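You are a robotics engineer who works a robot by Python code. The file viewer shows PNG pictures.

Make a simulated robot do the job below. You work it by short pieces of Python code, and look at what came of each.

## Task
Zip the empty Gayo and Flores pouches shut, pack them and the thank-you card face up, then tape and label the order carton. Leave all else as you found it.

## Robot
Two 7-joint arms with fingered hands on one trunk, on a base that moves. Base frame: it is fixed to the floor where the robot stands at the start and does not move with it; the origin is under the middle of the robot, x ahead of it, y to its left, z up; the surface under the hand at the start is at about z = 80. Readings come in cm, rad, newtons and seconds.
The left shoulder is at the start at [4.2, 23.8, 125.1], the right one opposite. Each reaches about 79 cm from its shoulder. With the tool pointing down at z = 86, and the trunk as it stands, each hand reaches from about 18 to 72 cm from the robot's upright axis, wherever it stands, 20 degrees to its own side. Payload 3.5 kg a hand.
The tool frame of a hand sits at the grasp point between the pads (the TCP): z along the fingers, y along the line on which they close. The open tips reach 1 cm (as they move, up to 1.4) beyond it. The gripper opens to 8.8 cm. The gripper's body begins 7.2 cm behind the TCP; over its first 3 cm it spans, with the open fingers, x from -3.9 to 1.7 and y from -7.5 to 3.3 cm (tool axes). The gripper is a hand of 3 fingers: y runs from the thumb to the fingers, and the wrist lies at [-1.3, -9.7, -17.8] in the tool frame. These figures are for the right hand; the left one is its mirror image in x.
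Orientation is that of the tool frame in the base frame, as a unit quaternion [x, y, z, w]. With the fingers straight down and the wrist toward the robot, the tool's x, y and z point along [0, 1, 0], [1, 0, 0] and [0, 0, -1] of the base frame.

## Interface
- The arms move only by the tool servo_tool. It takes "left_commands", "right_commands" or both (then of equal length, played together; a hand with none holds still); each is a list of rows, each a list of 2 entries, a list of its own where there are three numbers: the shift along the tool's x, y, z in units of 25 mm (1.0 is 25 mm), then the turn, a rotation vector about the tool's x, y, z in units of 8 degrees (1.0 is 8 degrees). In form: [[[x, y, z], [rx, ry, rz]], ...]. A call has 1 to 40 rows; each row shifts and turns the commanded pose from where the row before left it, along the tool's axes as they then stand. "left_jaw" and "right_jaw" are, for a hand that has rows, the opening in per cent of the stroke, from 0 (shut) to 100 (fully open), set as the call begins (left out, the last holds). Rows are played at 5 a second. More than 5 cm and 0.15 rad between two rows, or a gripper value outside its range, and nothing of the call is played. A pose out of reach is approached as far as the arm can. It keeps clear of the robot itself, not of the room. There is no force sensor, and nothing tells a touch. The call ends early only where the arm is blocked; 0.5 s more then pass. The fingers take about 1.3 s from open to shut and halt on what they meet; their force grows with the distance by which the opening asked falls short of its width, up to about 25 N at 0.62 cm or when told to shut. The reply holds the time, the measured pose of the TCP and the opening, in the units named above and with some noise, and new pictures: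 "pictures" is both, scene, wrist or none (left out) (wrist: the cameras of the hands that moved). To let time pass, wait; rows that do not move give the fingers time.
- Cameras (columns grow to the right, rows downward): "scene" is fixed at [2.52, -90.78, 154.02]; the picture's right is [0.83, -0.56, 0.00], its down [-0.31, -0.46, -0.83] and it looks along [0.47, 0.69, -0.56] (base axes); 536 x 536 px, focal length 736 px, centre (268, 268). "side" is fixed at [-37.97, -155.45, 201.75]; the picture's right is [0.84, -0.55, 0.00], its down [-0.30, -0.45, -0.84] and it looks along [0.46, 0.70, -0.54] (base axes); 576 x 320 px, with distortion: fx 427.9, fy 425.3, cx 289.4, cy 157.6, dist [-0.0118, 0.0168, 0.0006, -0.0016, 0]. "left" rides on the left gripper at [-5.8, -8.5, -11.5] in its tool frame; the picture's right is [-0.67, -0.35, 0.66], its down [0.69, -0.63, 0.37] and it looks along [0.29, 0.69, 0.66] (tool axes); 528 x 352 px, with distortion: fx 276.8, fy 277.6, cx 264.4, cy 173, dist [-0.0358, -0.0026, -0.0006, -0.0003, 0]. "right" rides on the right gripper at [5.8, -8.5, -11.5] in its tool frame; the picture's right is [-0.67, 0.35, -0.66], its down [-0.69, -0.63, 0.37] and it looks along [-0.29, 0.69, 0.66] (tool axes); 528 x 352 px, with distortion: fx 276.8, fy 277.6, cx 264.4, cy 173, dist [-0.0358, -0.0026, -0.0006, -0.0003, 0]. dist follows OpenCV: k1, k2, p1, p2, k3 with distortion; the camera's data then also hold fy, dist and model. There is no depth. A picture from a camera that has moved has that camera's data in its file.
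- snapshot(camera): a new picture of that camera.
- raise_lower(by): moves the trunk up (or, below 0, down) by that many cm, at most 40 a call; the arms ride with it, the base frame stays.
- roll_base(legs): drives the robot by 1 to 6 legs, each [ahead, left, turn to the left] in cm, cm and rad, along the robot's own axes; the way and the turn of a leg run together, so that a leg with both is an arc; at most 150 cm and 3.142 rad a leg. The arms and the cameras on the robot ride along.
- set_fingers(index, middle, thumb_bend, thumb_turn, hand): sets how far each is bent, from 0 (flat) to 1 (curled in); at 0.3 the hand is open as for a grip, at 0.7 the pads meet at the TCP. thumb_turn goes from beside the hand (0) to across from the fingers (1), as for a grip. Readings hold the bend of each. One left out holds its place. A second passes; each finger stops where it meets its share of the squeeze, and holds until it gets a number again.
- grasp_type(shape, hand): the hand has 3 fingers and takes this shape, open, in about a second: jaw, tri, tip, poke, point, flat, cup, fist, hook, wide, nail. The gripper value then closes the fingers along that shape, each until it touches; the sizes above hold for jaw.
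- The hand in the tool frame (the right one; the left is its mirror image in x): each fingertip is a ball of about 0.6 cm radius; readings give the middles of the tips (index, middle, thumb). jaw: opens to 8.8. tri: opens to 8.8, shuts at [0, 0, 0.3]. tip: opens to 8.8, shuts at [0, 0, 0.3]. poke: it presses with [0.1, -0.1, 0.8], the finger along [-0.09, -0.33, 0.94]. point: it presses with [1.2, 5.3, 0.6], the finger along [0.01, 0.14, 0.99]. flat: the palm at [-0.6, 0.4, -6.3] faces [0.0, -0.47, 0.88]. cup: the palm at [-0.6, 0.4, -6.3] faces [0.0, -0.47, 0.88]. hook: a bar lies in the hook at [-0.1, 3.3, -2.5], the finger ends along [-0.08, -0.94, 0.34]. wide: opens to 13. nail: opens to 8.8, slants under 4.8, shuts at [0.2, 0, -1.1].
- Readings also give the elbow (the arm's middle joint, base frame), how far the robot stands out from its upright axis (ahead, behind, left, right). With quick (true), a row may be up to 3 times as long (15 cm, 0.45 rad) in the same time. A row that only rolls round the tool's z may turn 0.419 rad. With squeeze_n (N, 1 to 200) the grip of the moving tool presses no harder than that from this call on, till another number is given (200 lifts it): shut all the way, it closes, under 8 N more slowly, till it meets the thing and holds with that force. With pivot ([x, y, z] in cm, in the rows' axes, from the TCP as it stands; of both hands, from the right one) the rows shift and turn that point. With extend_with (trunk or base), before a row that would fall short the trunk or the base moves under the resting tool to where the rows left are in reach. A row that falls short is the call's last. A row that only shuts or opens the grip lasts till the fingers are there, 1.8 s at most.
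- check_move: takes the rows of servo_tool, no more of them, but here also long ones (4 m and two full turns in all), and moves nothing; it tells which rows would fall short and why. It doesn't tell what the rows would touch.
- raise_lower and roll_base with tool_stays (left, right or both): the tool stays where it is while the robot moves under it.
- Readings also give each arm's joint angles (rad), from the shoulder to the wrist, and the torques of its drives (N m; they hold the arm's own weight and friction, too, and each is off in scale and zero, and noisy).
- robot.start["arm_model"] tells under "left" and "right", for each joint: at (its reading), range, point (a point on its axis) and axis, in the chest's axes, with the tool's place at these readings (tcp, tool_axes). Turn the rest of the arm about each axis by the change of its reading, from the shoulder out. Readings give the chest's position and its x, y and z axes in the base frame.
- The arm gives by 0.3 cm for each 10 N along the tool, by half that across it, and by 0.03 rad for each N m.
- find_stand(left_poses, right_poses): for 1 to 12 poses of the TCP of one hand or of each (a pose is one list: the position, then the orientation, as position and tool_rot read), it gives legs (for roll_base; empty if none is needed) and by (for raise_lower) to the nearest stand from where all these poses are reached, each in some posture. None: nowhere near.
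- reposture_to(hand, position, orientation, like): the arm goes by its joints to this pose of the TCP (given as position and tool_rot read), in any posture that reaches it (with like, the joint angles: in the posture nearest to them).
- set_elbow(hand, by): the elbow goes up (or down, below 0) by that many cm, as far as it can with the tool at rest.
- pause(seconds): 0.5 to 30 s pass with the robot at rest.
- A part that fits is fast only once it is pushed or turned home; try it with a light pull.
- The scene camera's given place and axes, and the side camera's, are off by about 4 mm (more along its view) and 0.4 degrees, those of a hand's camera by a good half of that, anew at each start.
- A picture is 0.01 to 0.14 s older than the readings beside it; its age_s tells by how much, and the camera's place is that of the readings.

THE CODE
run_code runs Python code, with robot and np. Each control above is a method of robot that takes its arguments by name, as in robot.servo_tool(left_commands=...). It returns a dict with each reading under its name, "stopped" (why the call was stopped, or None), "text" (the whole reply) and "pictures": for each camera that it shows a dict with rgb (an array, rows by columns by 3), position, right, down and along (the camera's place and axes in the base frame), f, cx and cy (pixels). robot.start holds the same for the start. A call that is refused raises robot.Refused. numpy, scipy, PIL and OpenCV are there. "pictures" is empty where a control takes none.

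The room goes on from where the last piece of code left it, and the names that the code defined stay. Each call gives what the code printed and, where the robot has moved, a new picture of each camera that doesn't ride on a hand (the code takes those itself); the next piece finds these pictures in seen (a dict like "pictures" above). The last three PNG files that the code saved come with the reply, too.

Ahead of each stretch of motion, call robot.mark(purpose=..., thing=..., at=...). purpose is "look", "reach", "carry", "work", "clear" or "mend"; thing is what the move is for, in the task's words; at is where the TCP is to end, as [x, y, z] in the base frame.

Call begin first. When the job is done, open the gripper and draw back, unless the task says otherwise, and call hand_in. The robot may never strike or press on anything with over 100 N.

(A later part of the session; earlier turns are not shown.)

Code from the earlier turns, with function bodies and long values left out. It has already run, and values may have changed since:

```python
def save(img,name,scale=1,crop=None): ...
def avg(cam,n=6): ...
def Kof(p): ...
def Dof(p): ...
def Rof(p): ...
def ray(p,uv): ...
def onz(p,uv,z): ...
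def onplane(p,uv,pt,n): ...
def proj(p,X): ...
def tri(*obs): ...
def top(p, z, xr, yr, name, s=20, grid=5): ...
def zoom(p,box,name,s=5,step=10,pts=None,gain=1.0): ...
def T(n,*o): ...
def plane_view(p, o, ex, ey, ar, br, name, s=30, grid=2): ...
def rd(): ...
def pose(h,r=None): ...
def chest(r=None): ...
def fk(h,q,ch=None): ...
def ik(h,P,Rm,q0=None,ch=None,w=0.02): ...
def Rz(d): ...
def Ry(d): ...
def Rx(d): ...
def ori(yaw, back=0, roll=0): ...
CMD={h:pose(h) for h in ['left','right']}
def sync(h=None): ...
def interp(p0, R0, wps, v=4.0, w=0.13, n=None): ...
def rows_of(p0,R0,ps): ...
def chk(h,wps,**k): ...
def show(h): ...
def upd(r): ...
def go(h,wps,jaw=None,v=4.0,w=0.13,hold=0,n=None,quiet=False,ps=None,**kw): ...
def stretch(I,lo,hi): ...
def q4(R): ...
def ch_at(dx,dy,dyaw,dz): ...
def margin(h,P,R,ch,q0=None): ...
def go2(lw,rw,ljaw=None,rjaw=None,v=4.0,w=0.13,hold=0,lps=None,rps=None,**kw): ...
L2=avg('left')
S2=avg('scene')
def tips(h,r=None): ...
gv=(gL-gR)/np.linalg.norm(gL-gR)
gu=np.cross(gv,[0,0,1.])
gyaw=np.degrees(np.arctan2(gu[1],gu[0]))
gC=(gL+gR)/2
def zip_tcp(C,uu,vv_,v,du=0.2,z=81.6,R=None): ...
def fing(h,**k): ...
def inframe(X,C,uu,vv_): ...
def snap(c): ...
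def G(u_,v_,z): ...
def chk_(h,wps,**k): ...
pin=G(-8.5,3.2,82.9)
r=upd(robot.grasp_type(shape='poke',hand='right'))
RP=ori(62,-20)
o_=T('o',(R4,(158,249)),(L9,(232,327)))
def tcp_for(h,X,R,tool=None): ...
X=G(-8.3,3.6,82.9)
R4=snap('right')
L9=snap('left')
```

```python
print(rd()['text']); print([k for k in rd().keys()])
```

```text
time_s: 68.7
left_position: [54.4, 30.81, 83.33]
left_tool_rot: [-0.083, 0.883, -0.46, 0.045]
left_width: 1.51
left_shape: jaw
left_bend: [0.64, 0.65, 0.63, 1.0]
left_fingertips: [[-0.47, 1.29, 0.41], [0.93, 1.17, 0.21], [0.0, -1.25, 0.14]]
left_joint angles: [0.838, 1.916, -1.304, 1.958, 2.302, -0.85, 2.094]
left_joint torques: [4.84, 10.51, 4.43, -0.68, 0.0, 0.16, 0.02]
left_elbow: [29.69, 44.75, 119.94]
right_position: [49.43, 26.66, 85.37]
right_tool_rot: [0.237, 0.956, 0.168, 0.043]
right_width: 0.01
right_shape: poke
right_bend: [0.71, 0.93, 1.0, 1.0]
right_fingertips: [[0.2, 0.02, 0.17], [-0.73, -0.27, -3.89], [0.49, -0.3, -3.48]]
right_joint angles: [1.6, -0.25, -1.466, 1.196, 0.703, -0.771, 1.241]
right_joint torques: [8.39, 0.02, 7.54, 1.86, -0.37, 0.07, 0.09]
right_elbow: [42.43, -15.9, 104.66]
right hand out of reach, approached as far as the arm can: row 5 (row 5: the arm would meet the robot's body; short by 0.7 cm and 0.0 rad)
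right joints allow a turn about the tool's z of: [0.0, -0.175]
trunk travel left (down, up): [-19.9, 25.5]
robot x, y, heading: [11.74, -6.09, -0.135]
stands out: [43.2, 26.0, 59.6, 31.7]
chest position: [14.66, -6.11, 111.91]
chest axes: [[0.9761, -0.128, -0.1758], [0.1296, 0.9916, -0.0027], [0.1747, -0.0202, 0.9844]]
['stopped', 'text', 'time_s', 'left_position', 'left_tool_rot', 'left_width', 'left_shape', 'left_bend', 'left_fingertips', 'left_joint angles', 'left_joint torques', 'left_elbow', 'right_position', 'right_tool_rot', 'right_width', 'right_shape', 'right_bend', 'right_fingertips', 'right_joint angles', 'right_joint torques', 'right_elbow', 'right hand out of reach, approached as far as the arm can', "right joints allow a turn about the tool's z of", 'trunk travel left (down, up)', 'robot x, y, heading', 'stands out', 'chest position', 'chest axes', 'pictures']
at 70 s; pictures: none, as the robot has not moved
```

```python
def short(r): return [ (k,v) for k,v in r.items() if 'out of reach' in k or 'short' in k]
def go(h,wps,jaw=None,v=4.0,w=0.13,hold=0,n=None,quiet=False,ps=None,**kw):
    ps=ps if ps is not None else interp(*CMD[h],wps,v=v,w=w,n=n)
    ps=ps+[ps[-1]]*hold
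    first=True
    while ps:
        part,ps=ps[:40],ps[40:]
        a={h+'_commands':rows_of(*CMD[h],part)}
        if jaw is not None and first: a[h+'_jaw']=jaw
        a.update(kw); first=False
        r=upd(robot.servo_tool(**a)); CMD[h]=part[-1]
        if r['stopped'] or short(r):
            print('STOPPED',r['stopped'],short(r)); show(h); sync(h); return r
    if not quiet: show(h)
    return r
def go2(lw,rw,ljaw=None,rjaw=None,v=4.0,w=0.13,hold=0,lps=None,rps=None,**kw):
    lp=lps if lps is not None else interp(*CMD['left'],lw,v=v,w=w); rp=rps if rps is not None else interp(*CMD['right'],rw,v=v,w=w)
    n=max(len(lp),len(rp))+hold; lp=lp+[lp[-1]]*(n-len(lp)); rp=rp+[rp[-1]]*(n-len(rp))
    first=True
    while lp:
        a={'left_commands':rows_of(*CMD['left'],lp[:40]),'right_commands':rows_of(*CMD['right'],rp[:40])}
        if first and ljaw is not None: a['left_jaw']=ljaw
        if first and rjaw is not None: a['right_jaw']=rjaw
        a.update(kw); first=False
        r=upd(robot.servo_tool(**a)); CMD['left']=lp[:40][-1]; CMD['right']=rp[:40][-1]; lp,rp=lp[40:],rp[40:]
        if r['stopped'] or short(r):
            print('STOPPED',r['stopped'],short(r)); show('left');show('right'); sync(); return r
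    show('left');show('right'); return r
def leg_to(x,y,hd):
    x0,y0,h0=rd()['robot x, y, heading']; d=hd-h0
    v_=Rz(-np.degrees(h0+d/2))@np.array([x-x0,y-y0,0]); k=1 if abs(d)<1e-6 else (d/2)/np.sin(d/2)
    return [float(v_[0]*k),float(v_[1]*k),float(d)]
lg=leg_to(9,3,0.12); print(lg)
r=upd(robot.roll_base(legs=[lg],tool_stays='both')); sync(); print(r['stopped'],r['robot x, y, heading']); show('left'); show('right')
R4=snap('right'); save(R4['rgb'],'a.png',2.5)
L9=snap('left'); save(L9['rgb'],'b.png',2.5)
```

```text
[-2.815719941520966, 9.093813068615216, 0.255]
None [9.54, 3.05, 0.12]
left t 75.0 pos [54.58 30.56 83.16] err [0. 0. 0.] rot err deg [0. 0. 0.] w 1.51 bend [0.64, 0.65, 0.63, 1.0] tips [[-0.44, 1.24, 0.4], [0.93, 1.17, 0.21], [0.0, -1.25, 0.14]] 
  q [1.194, 1.316, -1.279, 1.854, 2.011, -1.201, 2.695] tq [9.88, 7.53, 5.41, 0.76, 0.06, 0.29, -0.02] elbow [28.55, 54.53, 111.07] stopped None
right t 75.0 pos [49.42 26.4  85.29] err [0. 0. 0.] rot err deg [0. 0. 0.] w 0.01 bend [0.71, 0.93, 1.0, 1.0] tips [[0.2, 0.02, 0.17], [-0.73, -0.27, -3.89], [0.49, -0.3, -3.48]] 
  q [1.396, 0.34, -1.421, 1.789, 0.59, -1.018, 1.438] tq [10.58, 0.47, 7.92, 2.23, -0.28, -0.02, 0.05] elbow [48.86, -15.6, 102.85] stopped None
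at 76 s; pictures: scene, side, a.png, b.png
```

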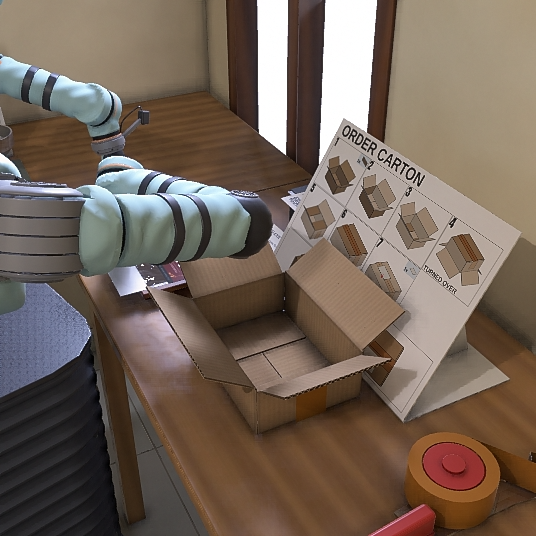

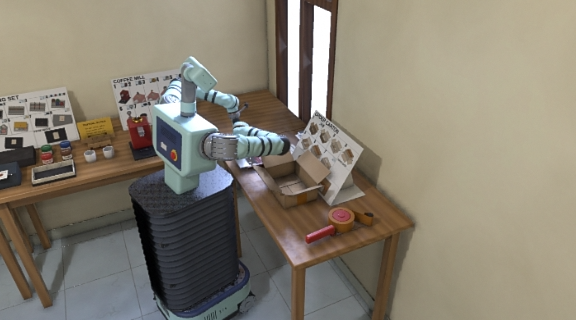

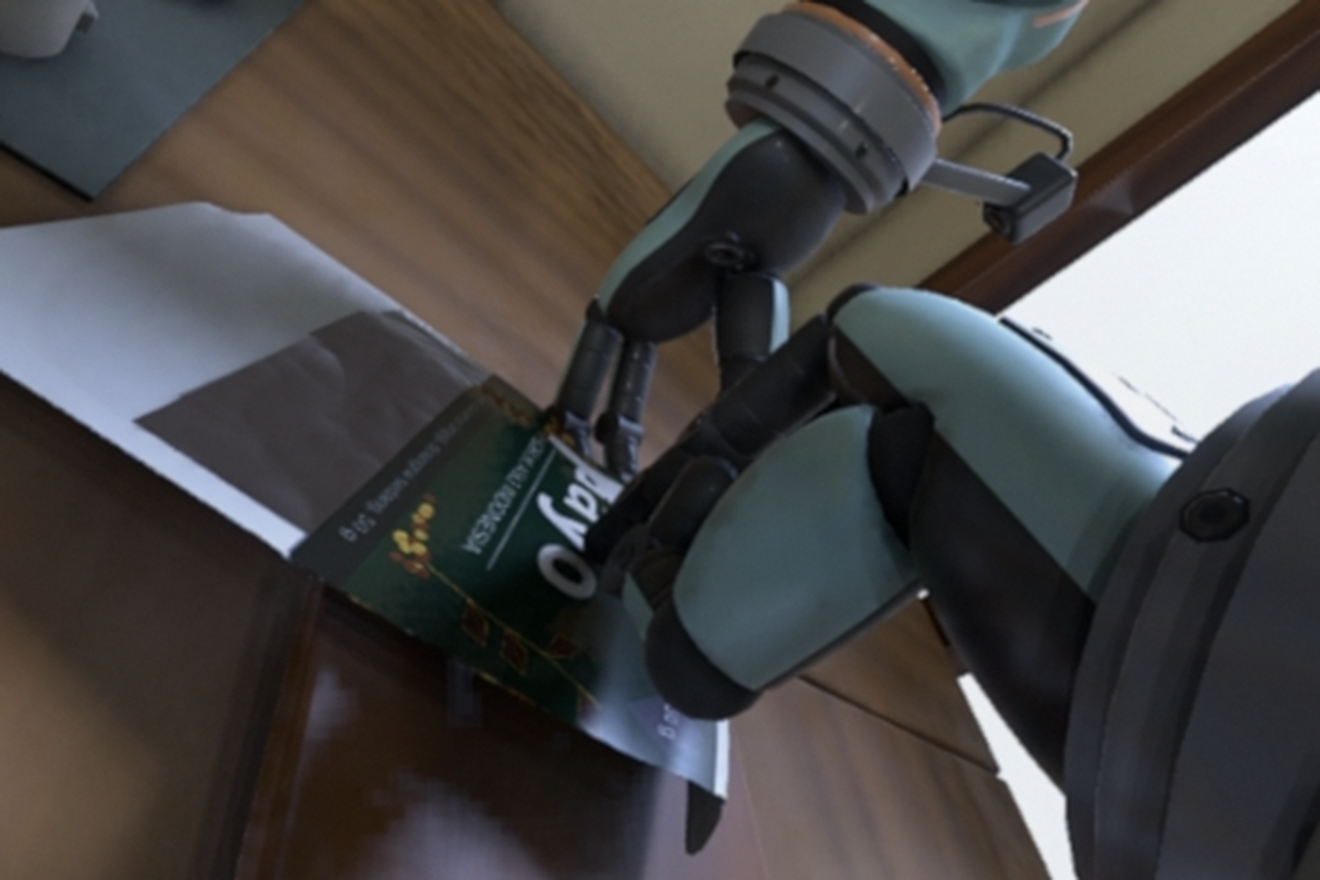

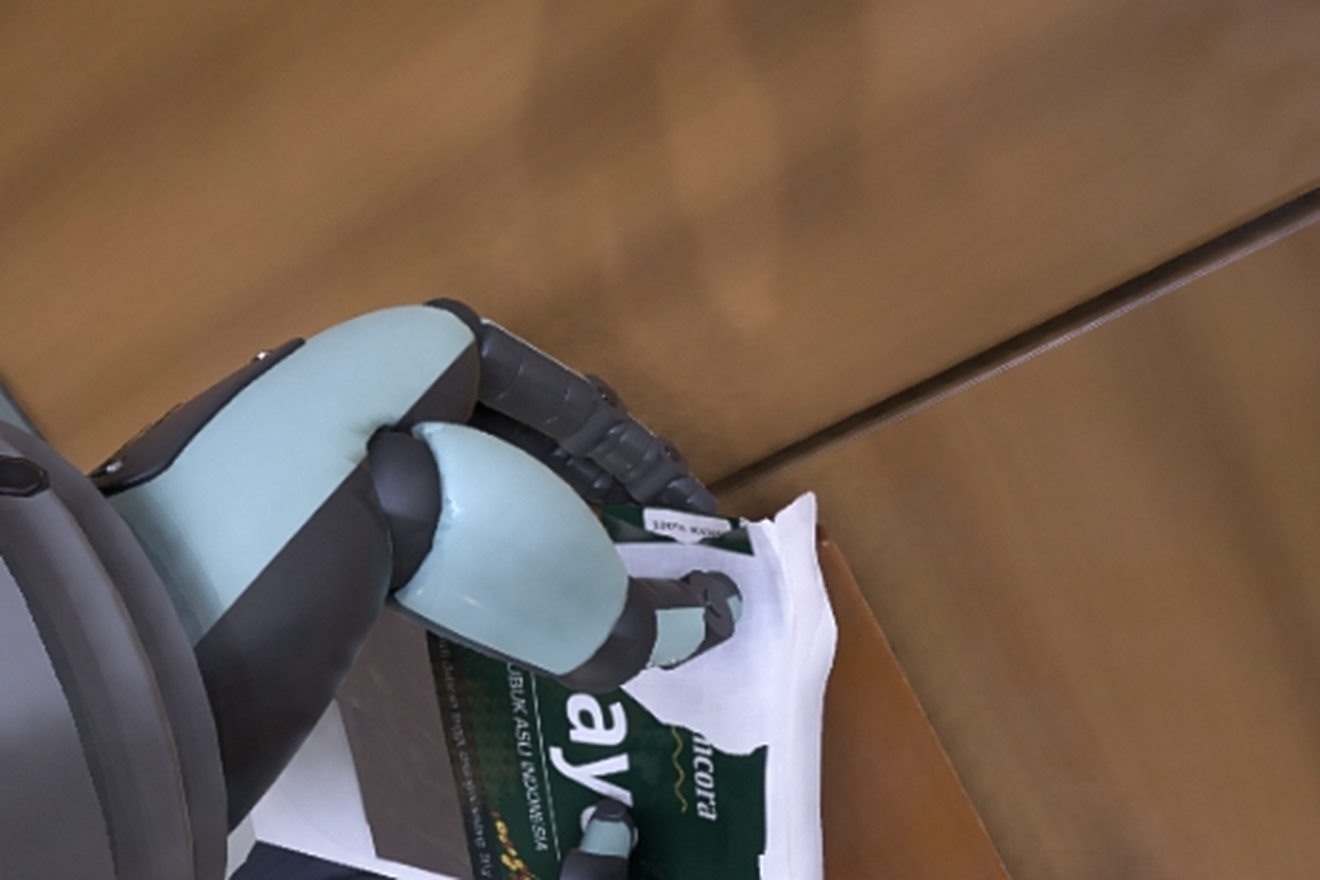

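```python
X=G(-8.6,3.4,82.75)
go('right',[(tcp_for('right',X,RP),RP,0.6)])
print(tips('right')[0])
R4=snap('right'); save(R4['rgb'],'a.png',2.5)
L9=snap('left'); save(L9['rgb'],'b.png',2.5)
```

```text
right t 79.8 pos [49.26 26.51 83.51] err [0.23 0.1  0.61] rot err deg [ 0.1  -0.36 -0.15] w 0.01 bend [0.66, 0.93, 1.0, 1.0] tips [[0.07, 0.72, 0.42], [-0.73, -0.27, -3.89], [0.49, -0.3, -3.48]] 
  q [1.353, 0.319, -1.436, 1.758, 0.536, -0.997, 1.429] tq [4.89, 0.52, -0.93, 1.68, 2.14, 0.0, 0.04] elbow [48.05, -15.19, 101.19] stopped None
[49.59 27.27 83.36]
at 81 s; pictures: scene, side, a.png, b.png
```

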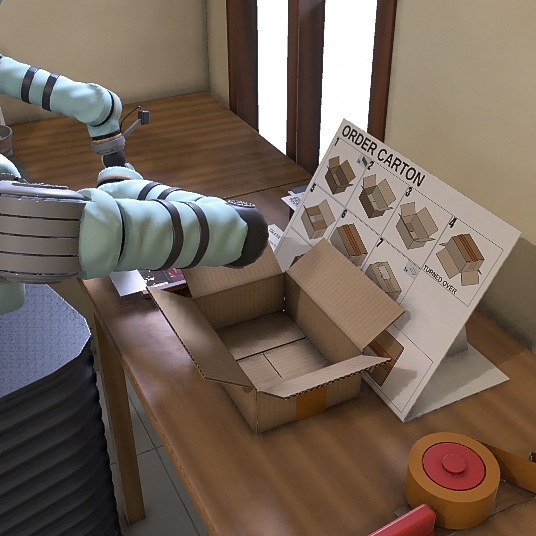

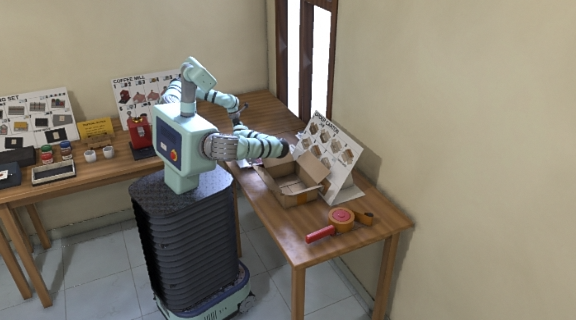

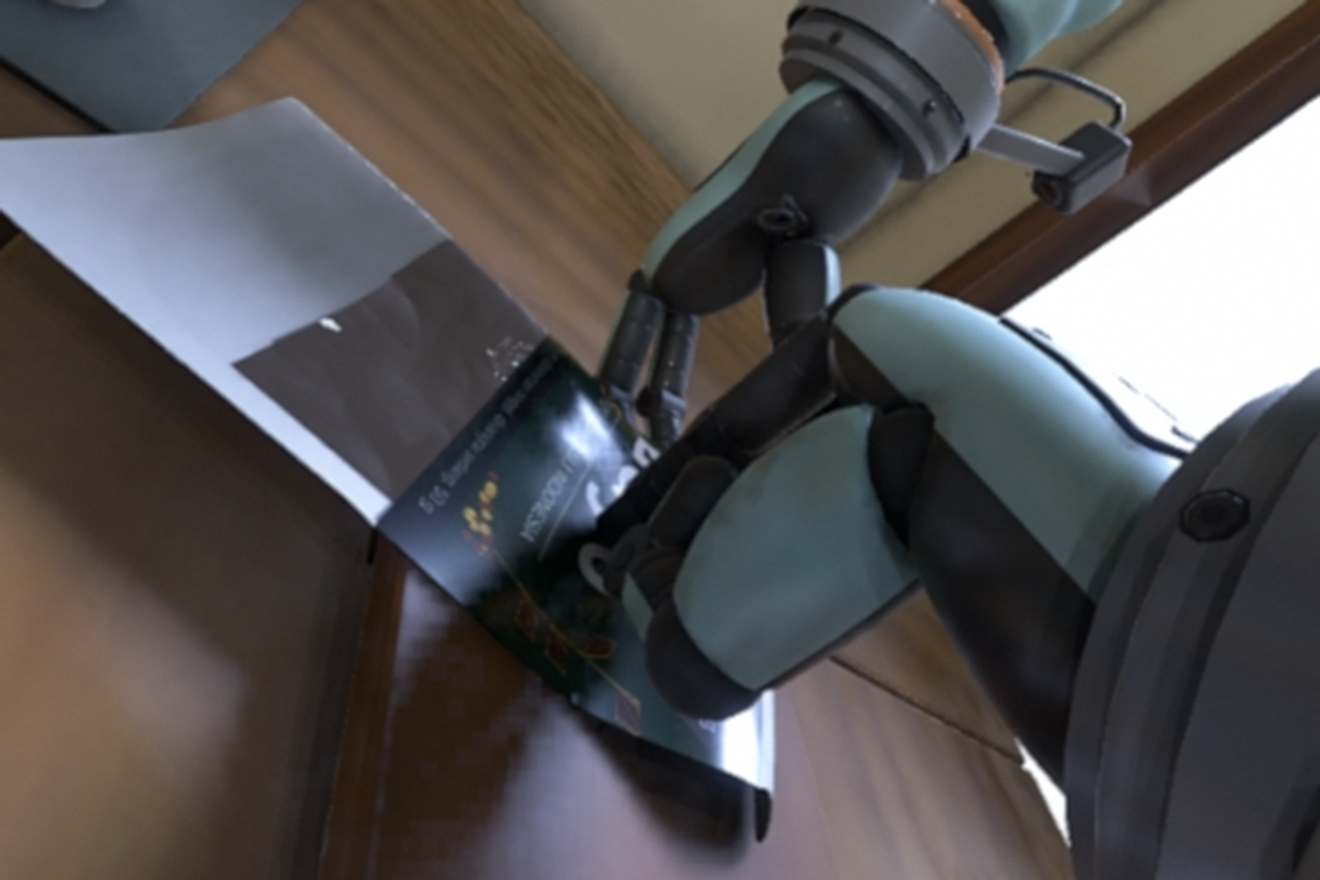

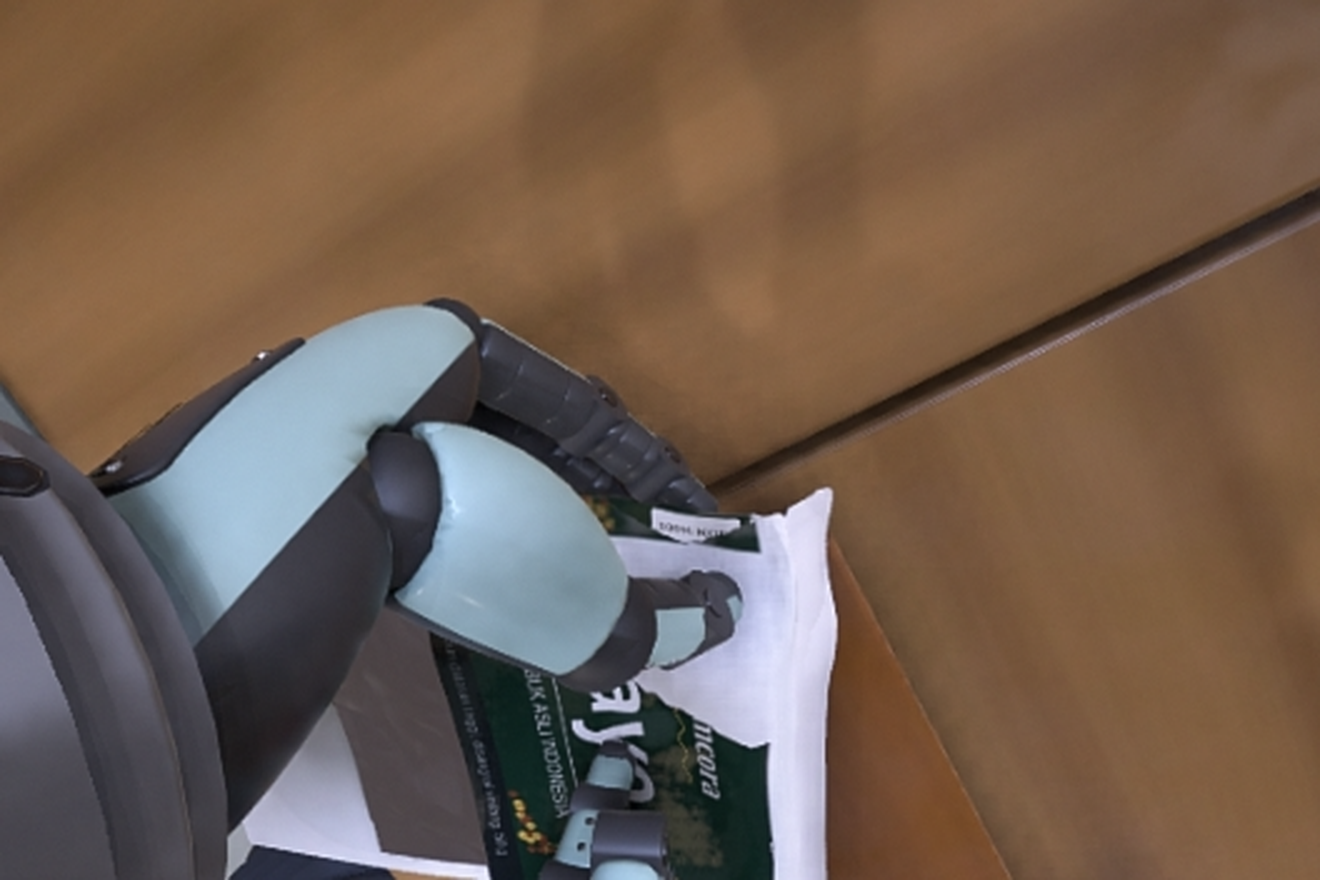

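```python
p0=CMD['left'][0].copy()
go('left',[(p0+[0,0,3.5],None,0.7)])
R4=snap('right'); save(R4['rgb'],'a.png',2.5)
L9=snap('left'); save(L9['rgb'],'b.png',2.5)
show('right')
```

```text
left t 84.5 pos [54.5  30.57 86.92] err [-0.08  0.01  0.26] rot err deg [ 0.01 -0.1   0.05] w 2.49 bend [0.58, 0.56, 0.6, 1.0] tips [[-0.49, 1.92, 0.4], [0.92, 2.14, 0.29], [0.0, -1.96, 0.27]] 
  q [1.253, 1.361, -1.262, 1.89, 2.089, -1.265, 2.73] tq [10.14, 6.77, 5.4, -0.57, -0.06, 0.14, -0.02] elbow [28.13, 54.48, 112.87] stopped None
right t 84.5 pos [49.3  26.57 83.64] err [0.27 0.16 0.74] rot err deg [ 0.08  0.02 -0.2 ] w 0.01 bend [0.75, 0.93, 1.0, 1.0] tips [[0.3, -0.77, -0.16], [-0.73, -0.27, -3.89], [0.49, -0.3, -3.48]] 
  q [1.354, 0.319, -1.435, 1.758, 0.546, -0.998, 1.429] tq [5.56, 0.95, -1.32, 0.69, 1.87, -0.35, -0.22] elbow [48.08, -15.67, 101.21] stopped None
at 85 s; pictures: scene, side, a.png, b.png
```

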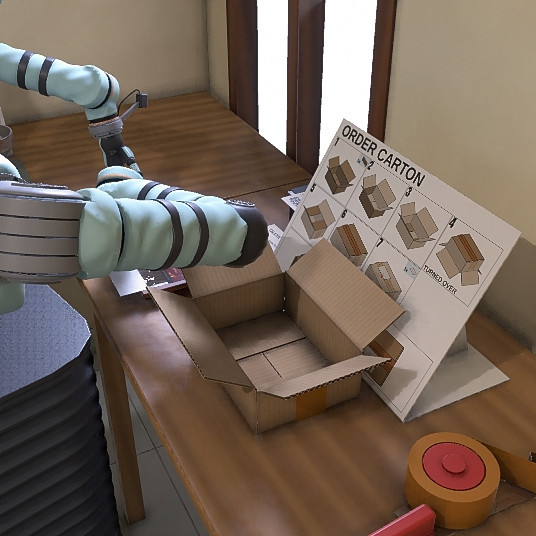

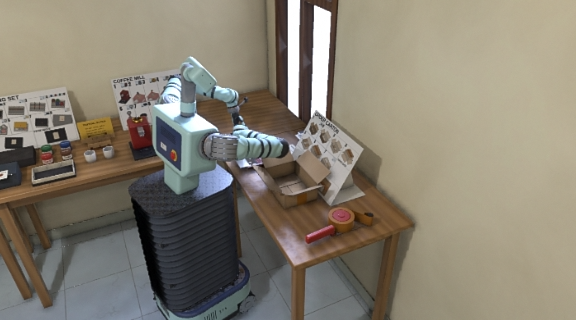

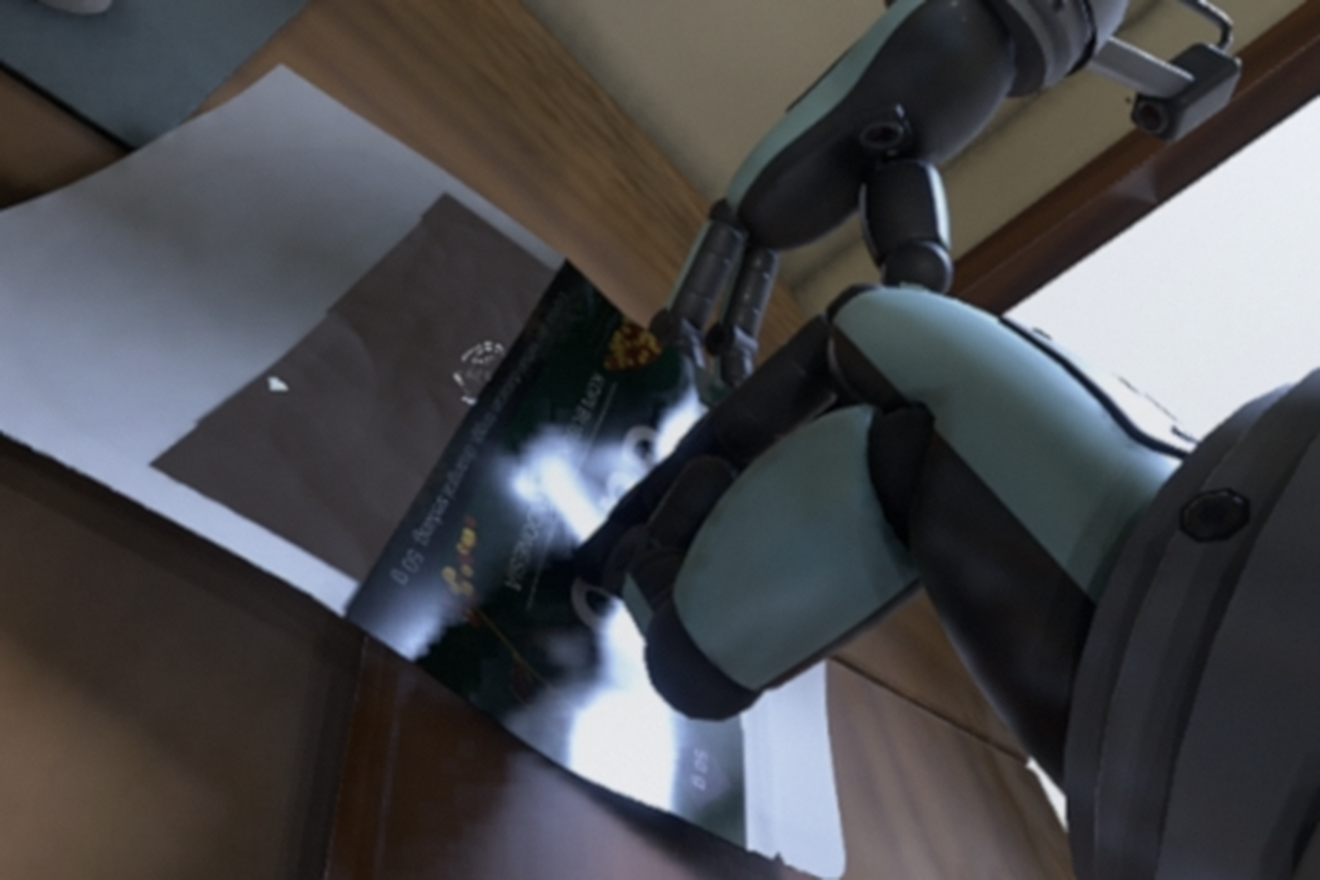

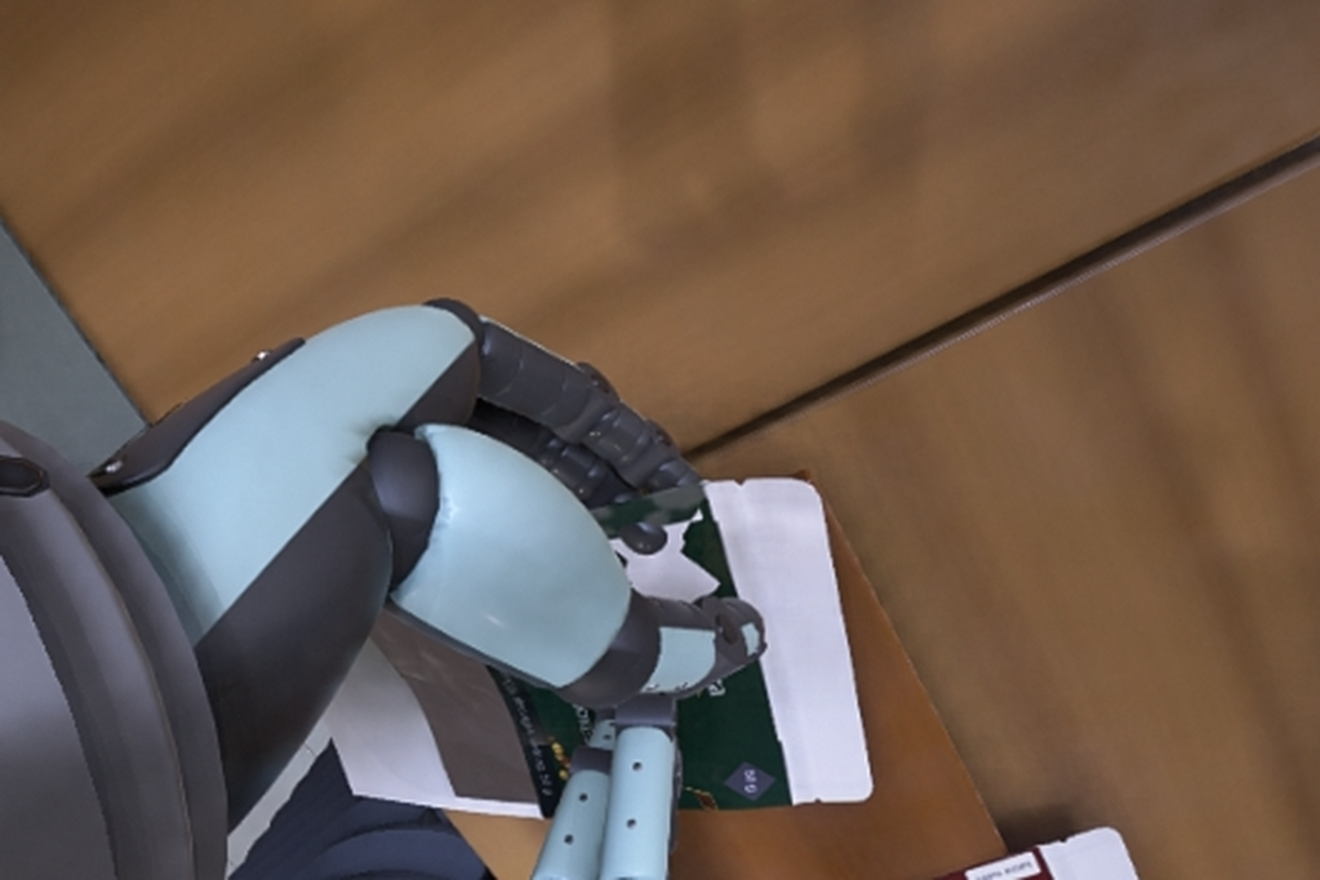

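```python
p0=CMD['left'][0].copy(); d=Rz(gyaw+107)@np.array([1,0,0.])
go('left',[(p0+d*1.5+[0,0,-1.0],None,0.7),(p0+d*5+[0,0,-1.5],None,0.8)])
R4=snap('right'); save(R4['rgb'],'a.png',2.5)
L9=snap('left'); save(L9['rgb'],'b.png',2.5)
show('right')
```

```text
left t 90.7 pos [53.46 35.45 85.48] err [-0.17 -0.02  0.32] rot err deg [ 0.01 -0.1   0.05] w 2.43 bend [0.58, 0.59, 0.59, 1.0] tips [[-0.52, 1.82, 0.36], [0.88, 1.93, 0.32], [0.0, -1.96, 0.27]] 
  q [1.168, 1.44, -1.244, 1.838, 2.133, -1.236, 2.55] tq [9.61, 7.96, 5.51, 0.03, 0.06, 0.14, 0.01] elbow [25.49, 55.6, 112.88] stopped None
right t 90.7 pos [49.04 26.63 83.55] err [0.01 0.22 0.65] rot err deg [ 0.16 -0.04  0.05] w 0.01 bend [0.74, 0.93, 1.0, 1.0] tips [[0.34, -0.59, -0.15], [-0.73, -0.27, -3.89], [0.49, -0.3, -3.48]] 
  q [1.354, 0.319, -1.436, 1.759, 0.545, -0.998, 1.429] tq [5.36, 2.09, -0.33, -0.62, 1.19, -0.83, -0.27] elbow [48.08, -15.67, 101.21] stopped None
at 92 s; pictures: scene, side, a.png, b.png
```

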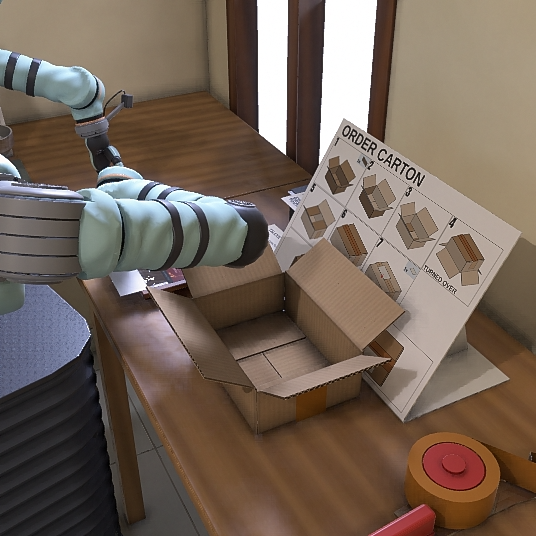

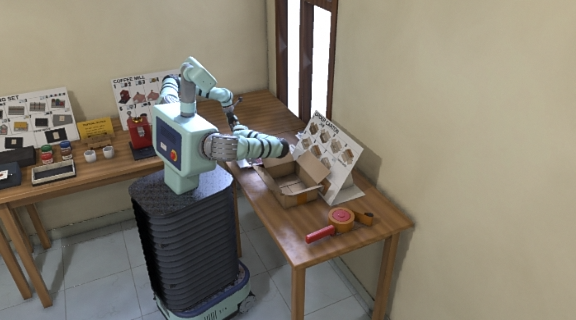

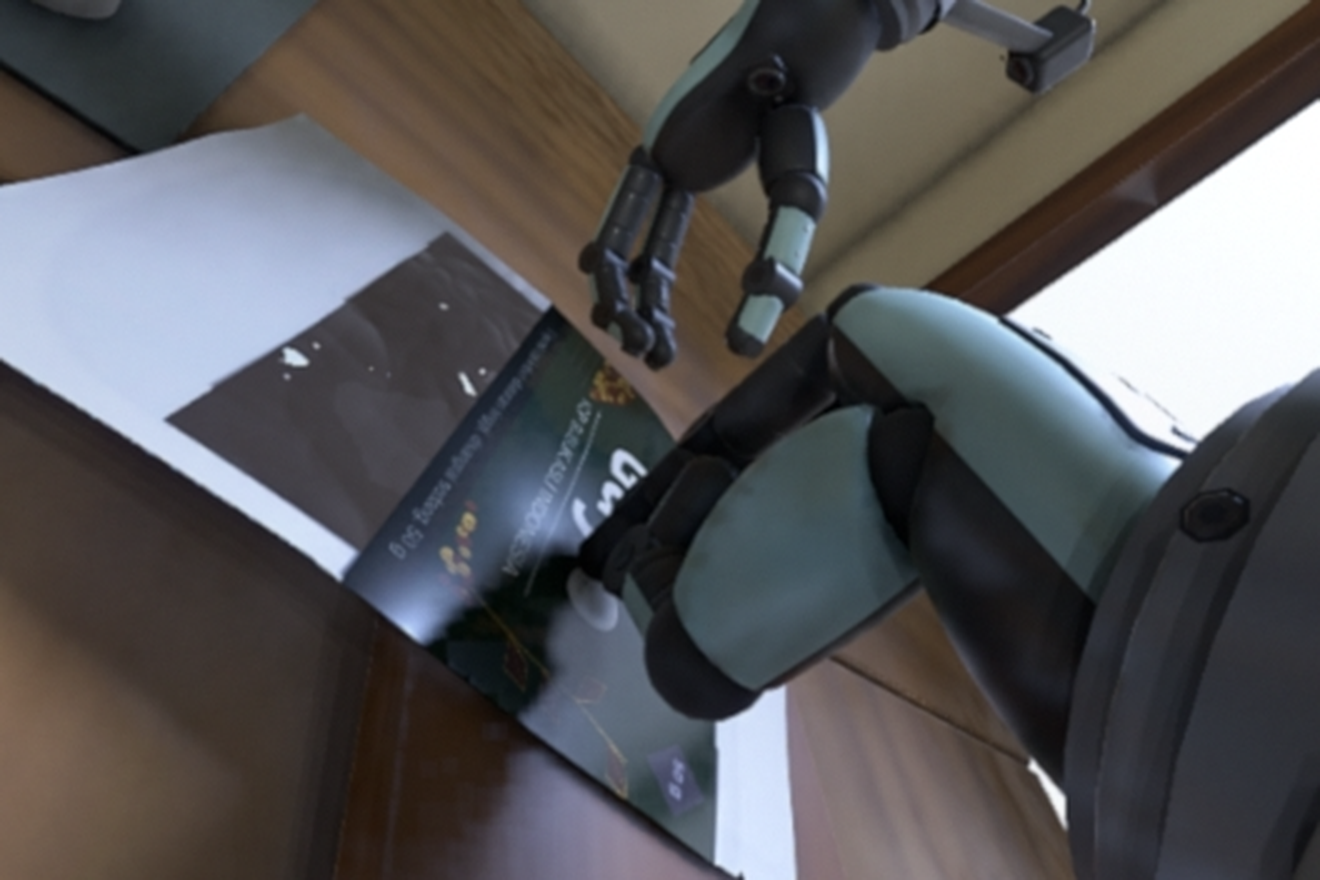

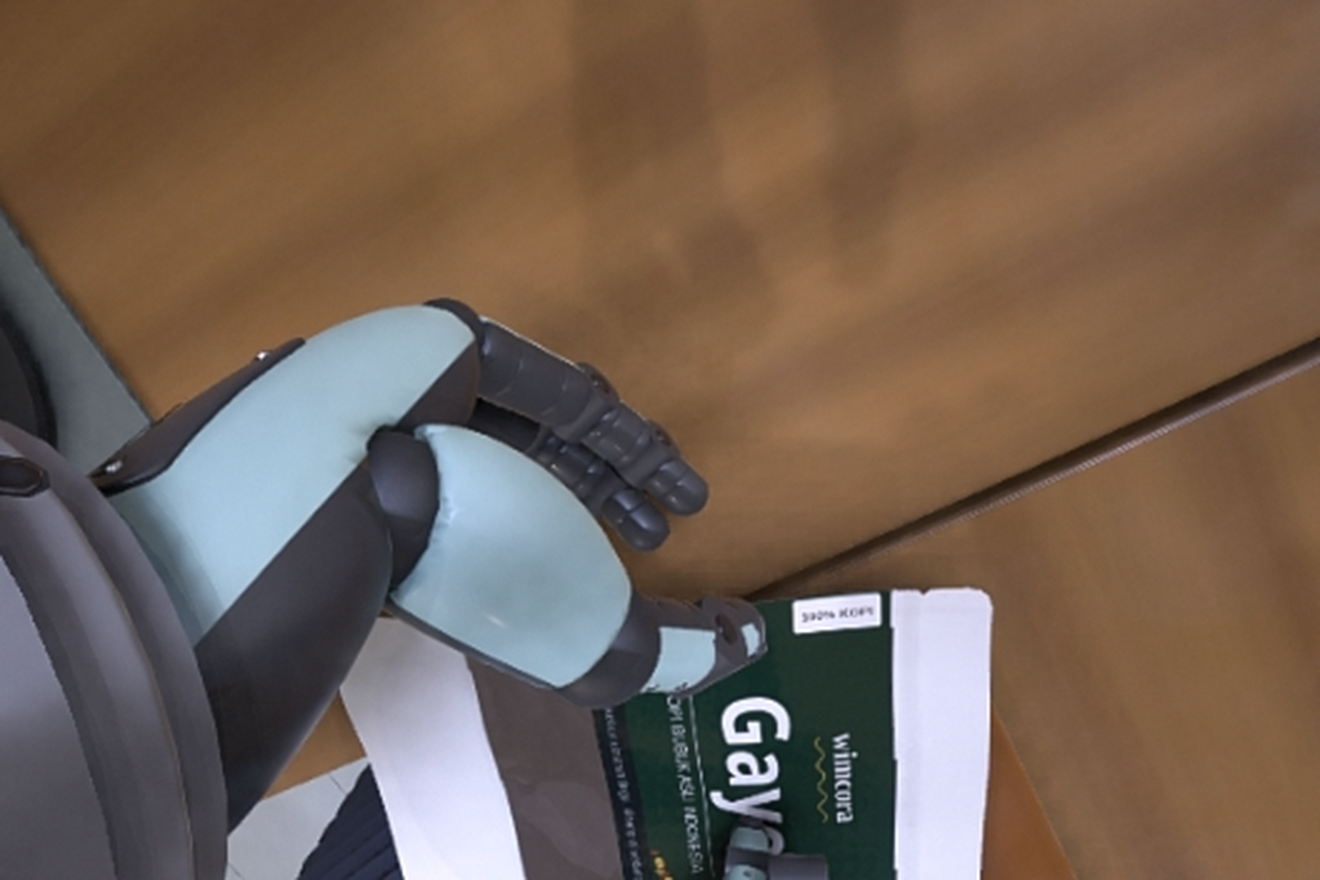

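```python
L9=snap('left')
I=plane_view(L9,G(-6,3,82.5),-gv,gu,(-12,10),(-17,9),'a.png',s=40,grid=1)
R4=snap('right')
I=plane_view(R4,G(-6,3,82.5),-gv,gu,(-12,10),(-17,9),'b.png',s=40,grid=1)
print(inframe(tips('right')[0],gC,gu,gv))
```

```text
[-9.    3.04 83.49]
at 92 s; pictures: a.png, b.png
```

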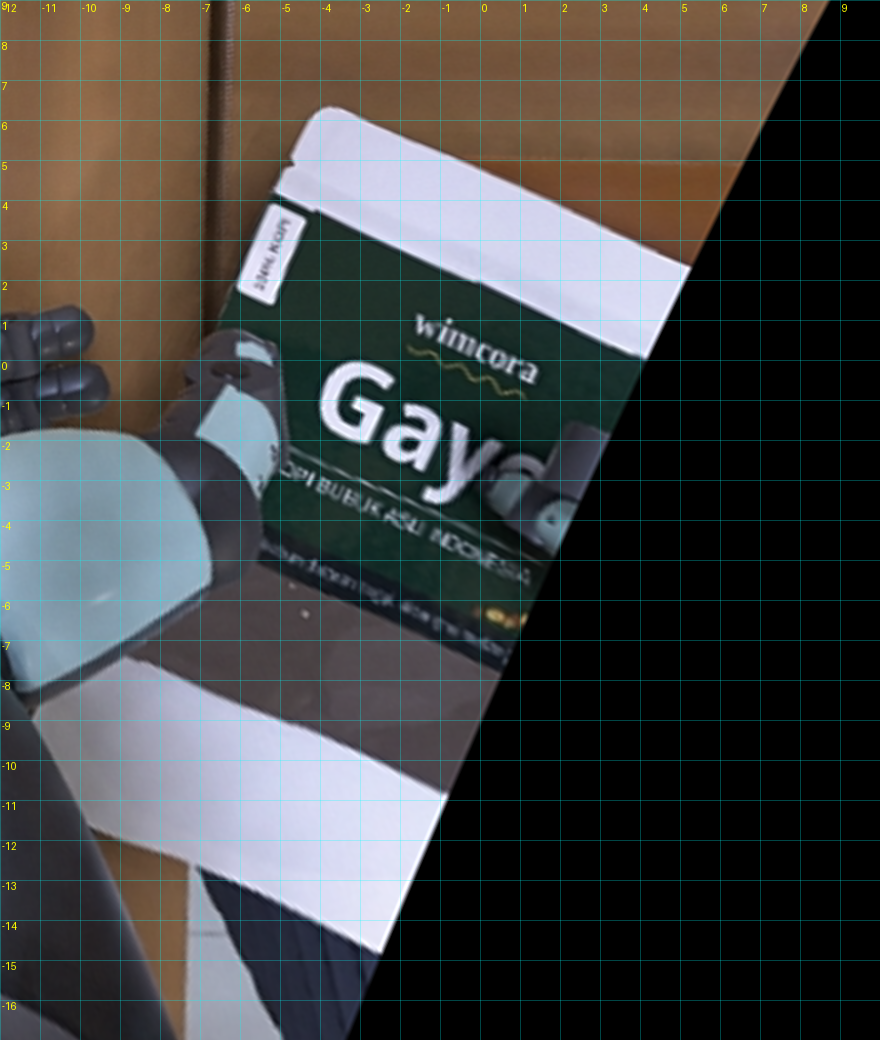

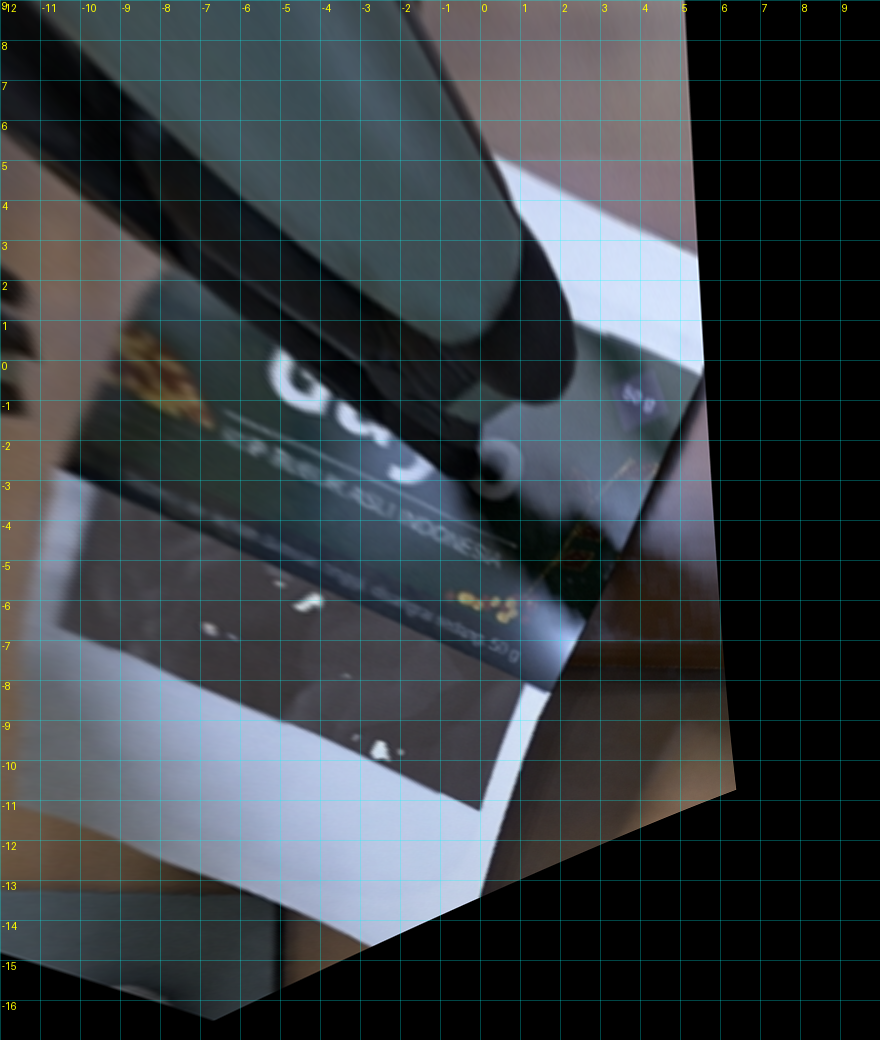

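```python
p0=CMD['right'][0].copy()
go('right',[(p0+[0,0,0.5],None,0.5),(p0+[0,0,0.5]-gv*3.0,None,0.75)])
print(inframe(tips('right')[0],gC,gu,gv))
L9=snap('left')
I=plane_view(L9,G(-6,3,82.5),-gv,gu,(-12,10),(-17,9),'a.png',s=40,grid=1)
R4=snap('right')
I=plane_view(R4,G(-6,3,82.5),-gv,gu,(-12,10),(-17,9),'b.png',s=40,grid=1)
```

```text
right t 93.6 pos [48.76 23.52 83.68] err [0.04 0.09 0.28] rot err deg [ 0.05 -0.02  0.04] w 0.01 bend [0.74, 0.93, 1.0, 1.0] tips [[0.3, -0.51, -0.05], [-0.73, -0.27, -3.89], [0.49, -0.3, -3.48]] 
  q [1.332, 0.412, -1.442, 1.876, 0.531, -1.025, 1.452] tq [8.76, 1.2, 5.14, 2.62, 0.38, -0.02, -0.03] elbow [48.62, -18.5, 101.26] stopped None
[-8.87 -0.   83.55]
at 95 s; pictures: scene, side, a.png, b.png
```

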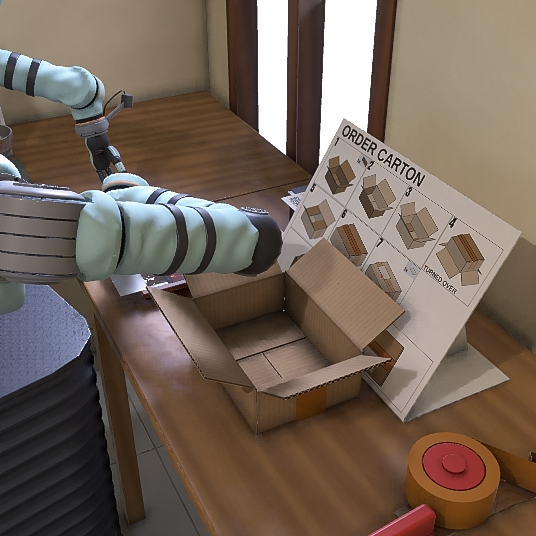

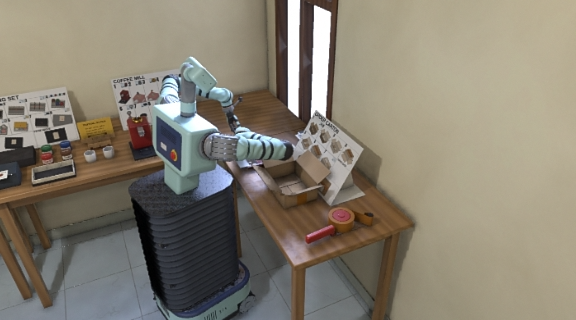

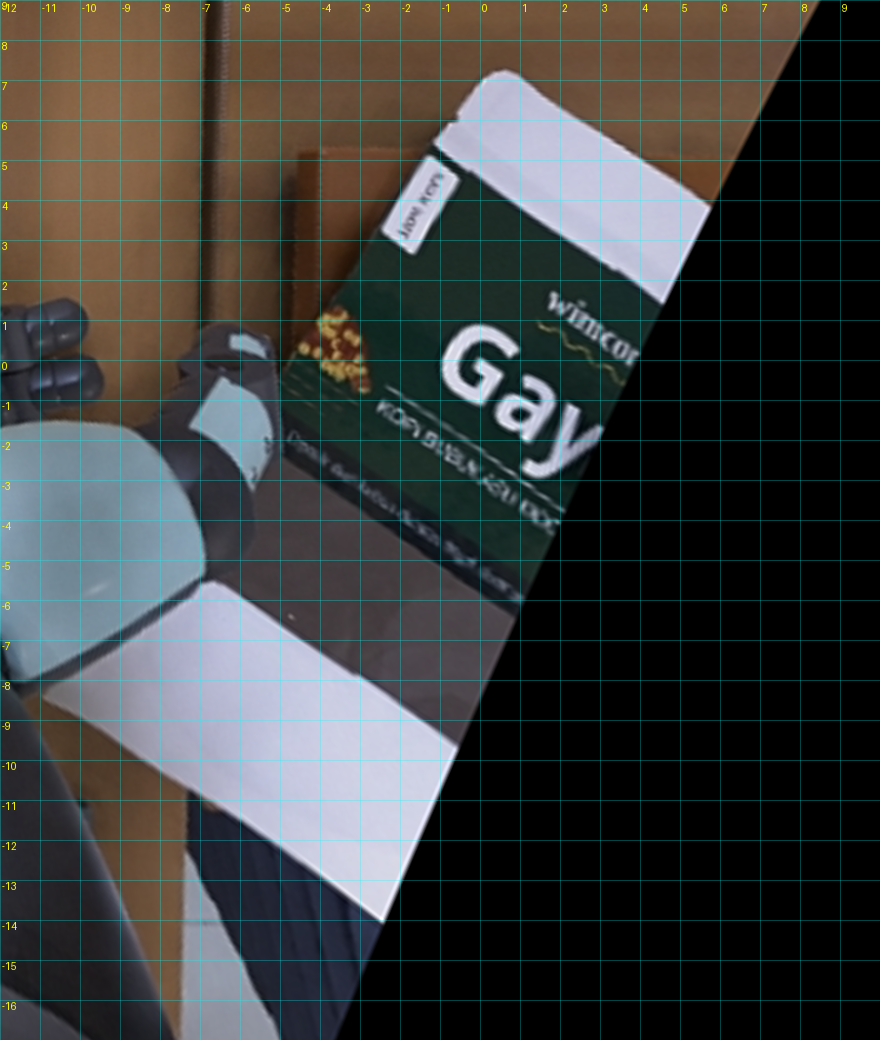

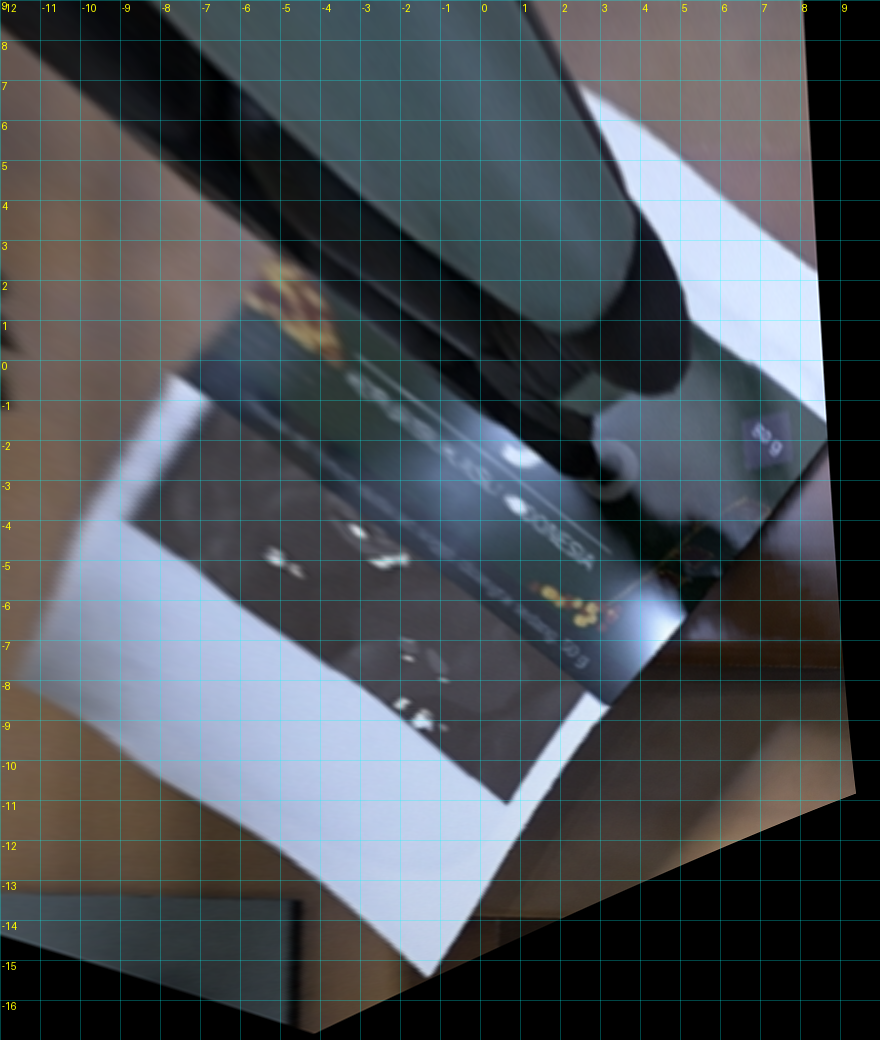

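```python
zoom(S2,(0,100,90,250),'a.png',s=7,gain=1.3)
zoom(L2,(90,250,460,352),'b.png',s=4,step=20,gain=1.3)
Sd2=snap('side'); zoom(Sd2,(90,60,240,170),'c.png',s=8)
print(onz(L2,(345,165),80),onz(L2,(172,288),80),onz(L2,(443,295),80))
```

```text
[38.61 36.1  80.  ] [43.34 71.41 80.  ] [13.99 39.57 80.  ]
at 95 s; pictures: a.png, b.png, c.png
```

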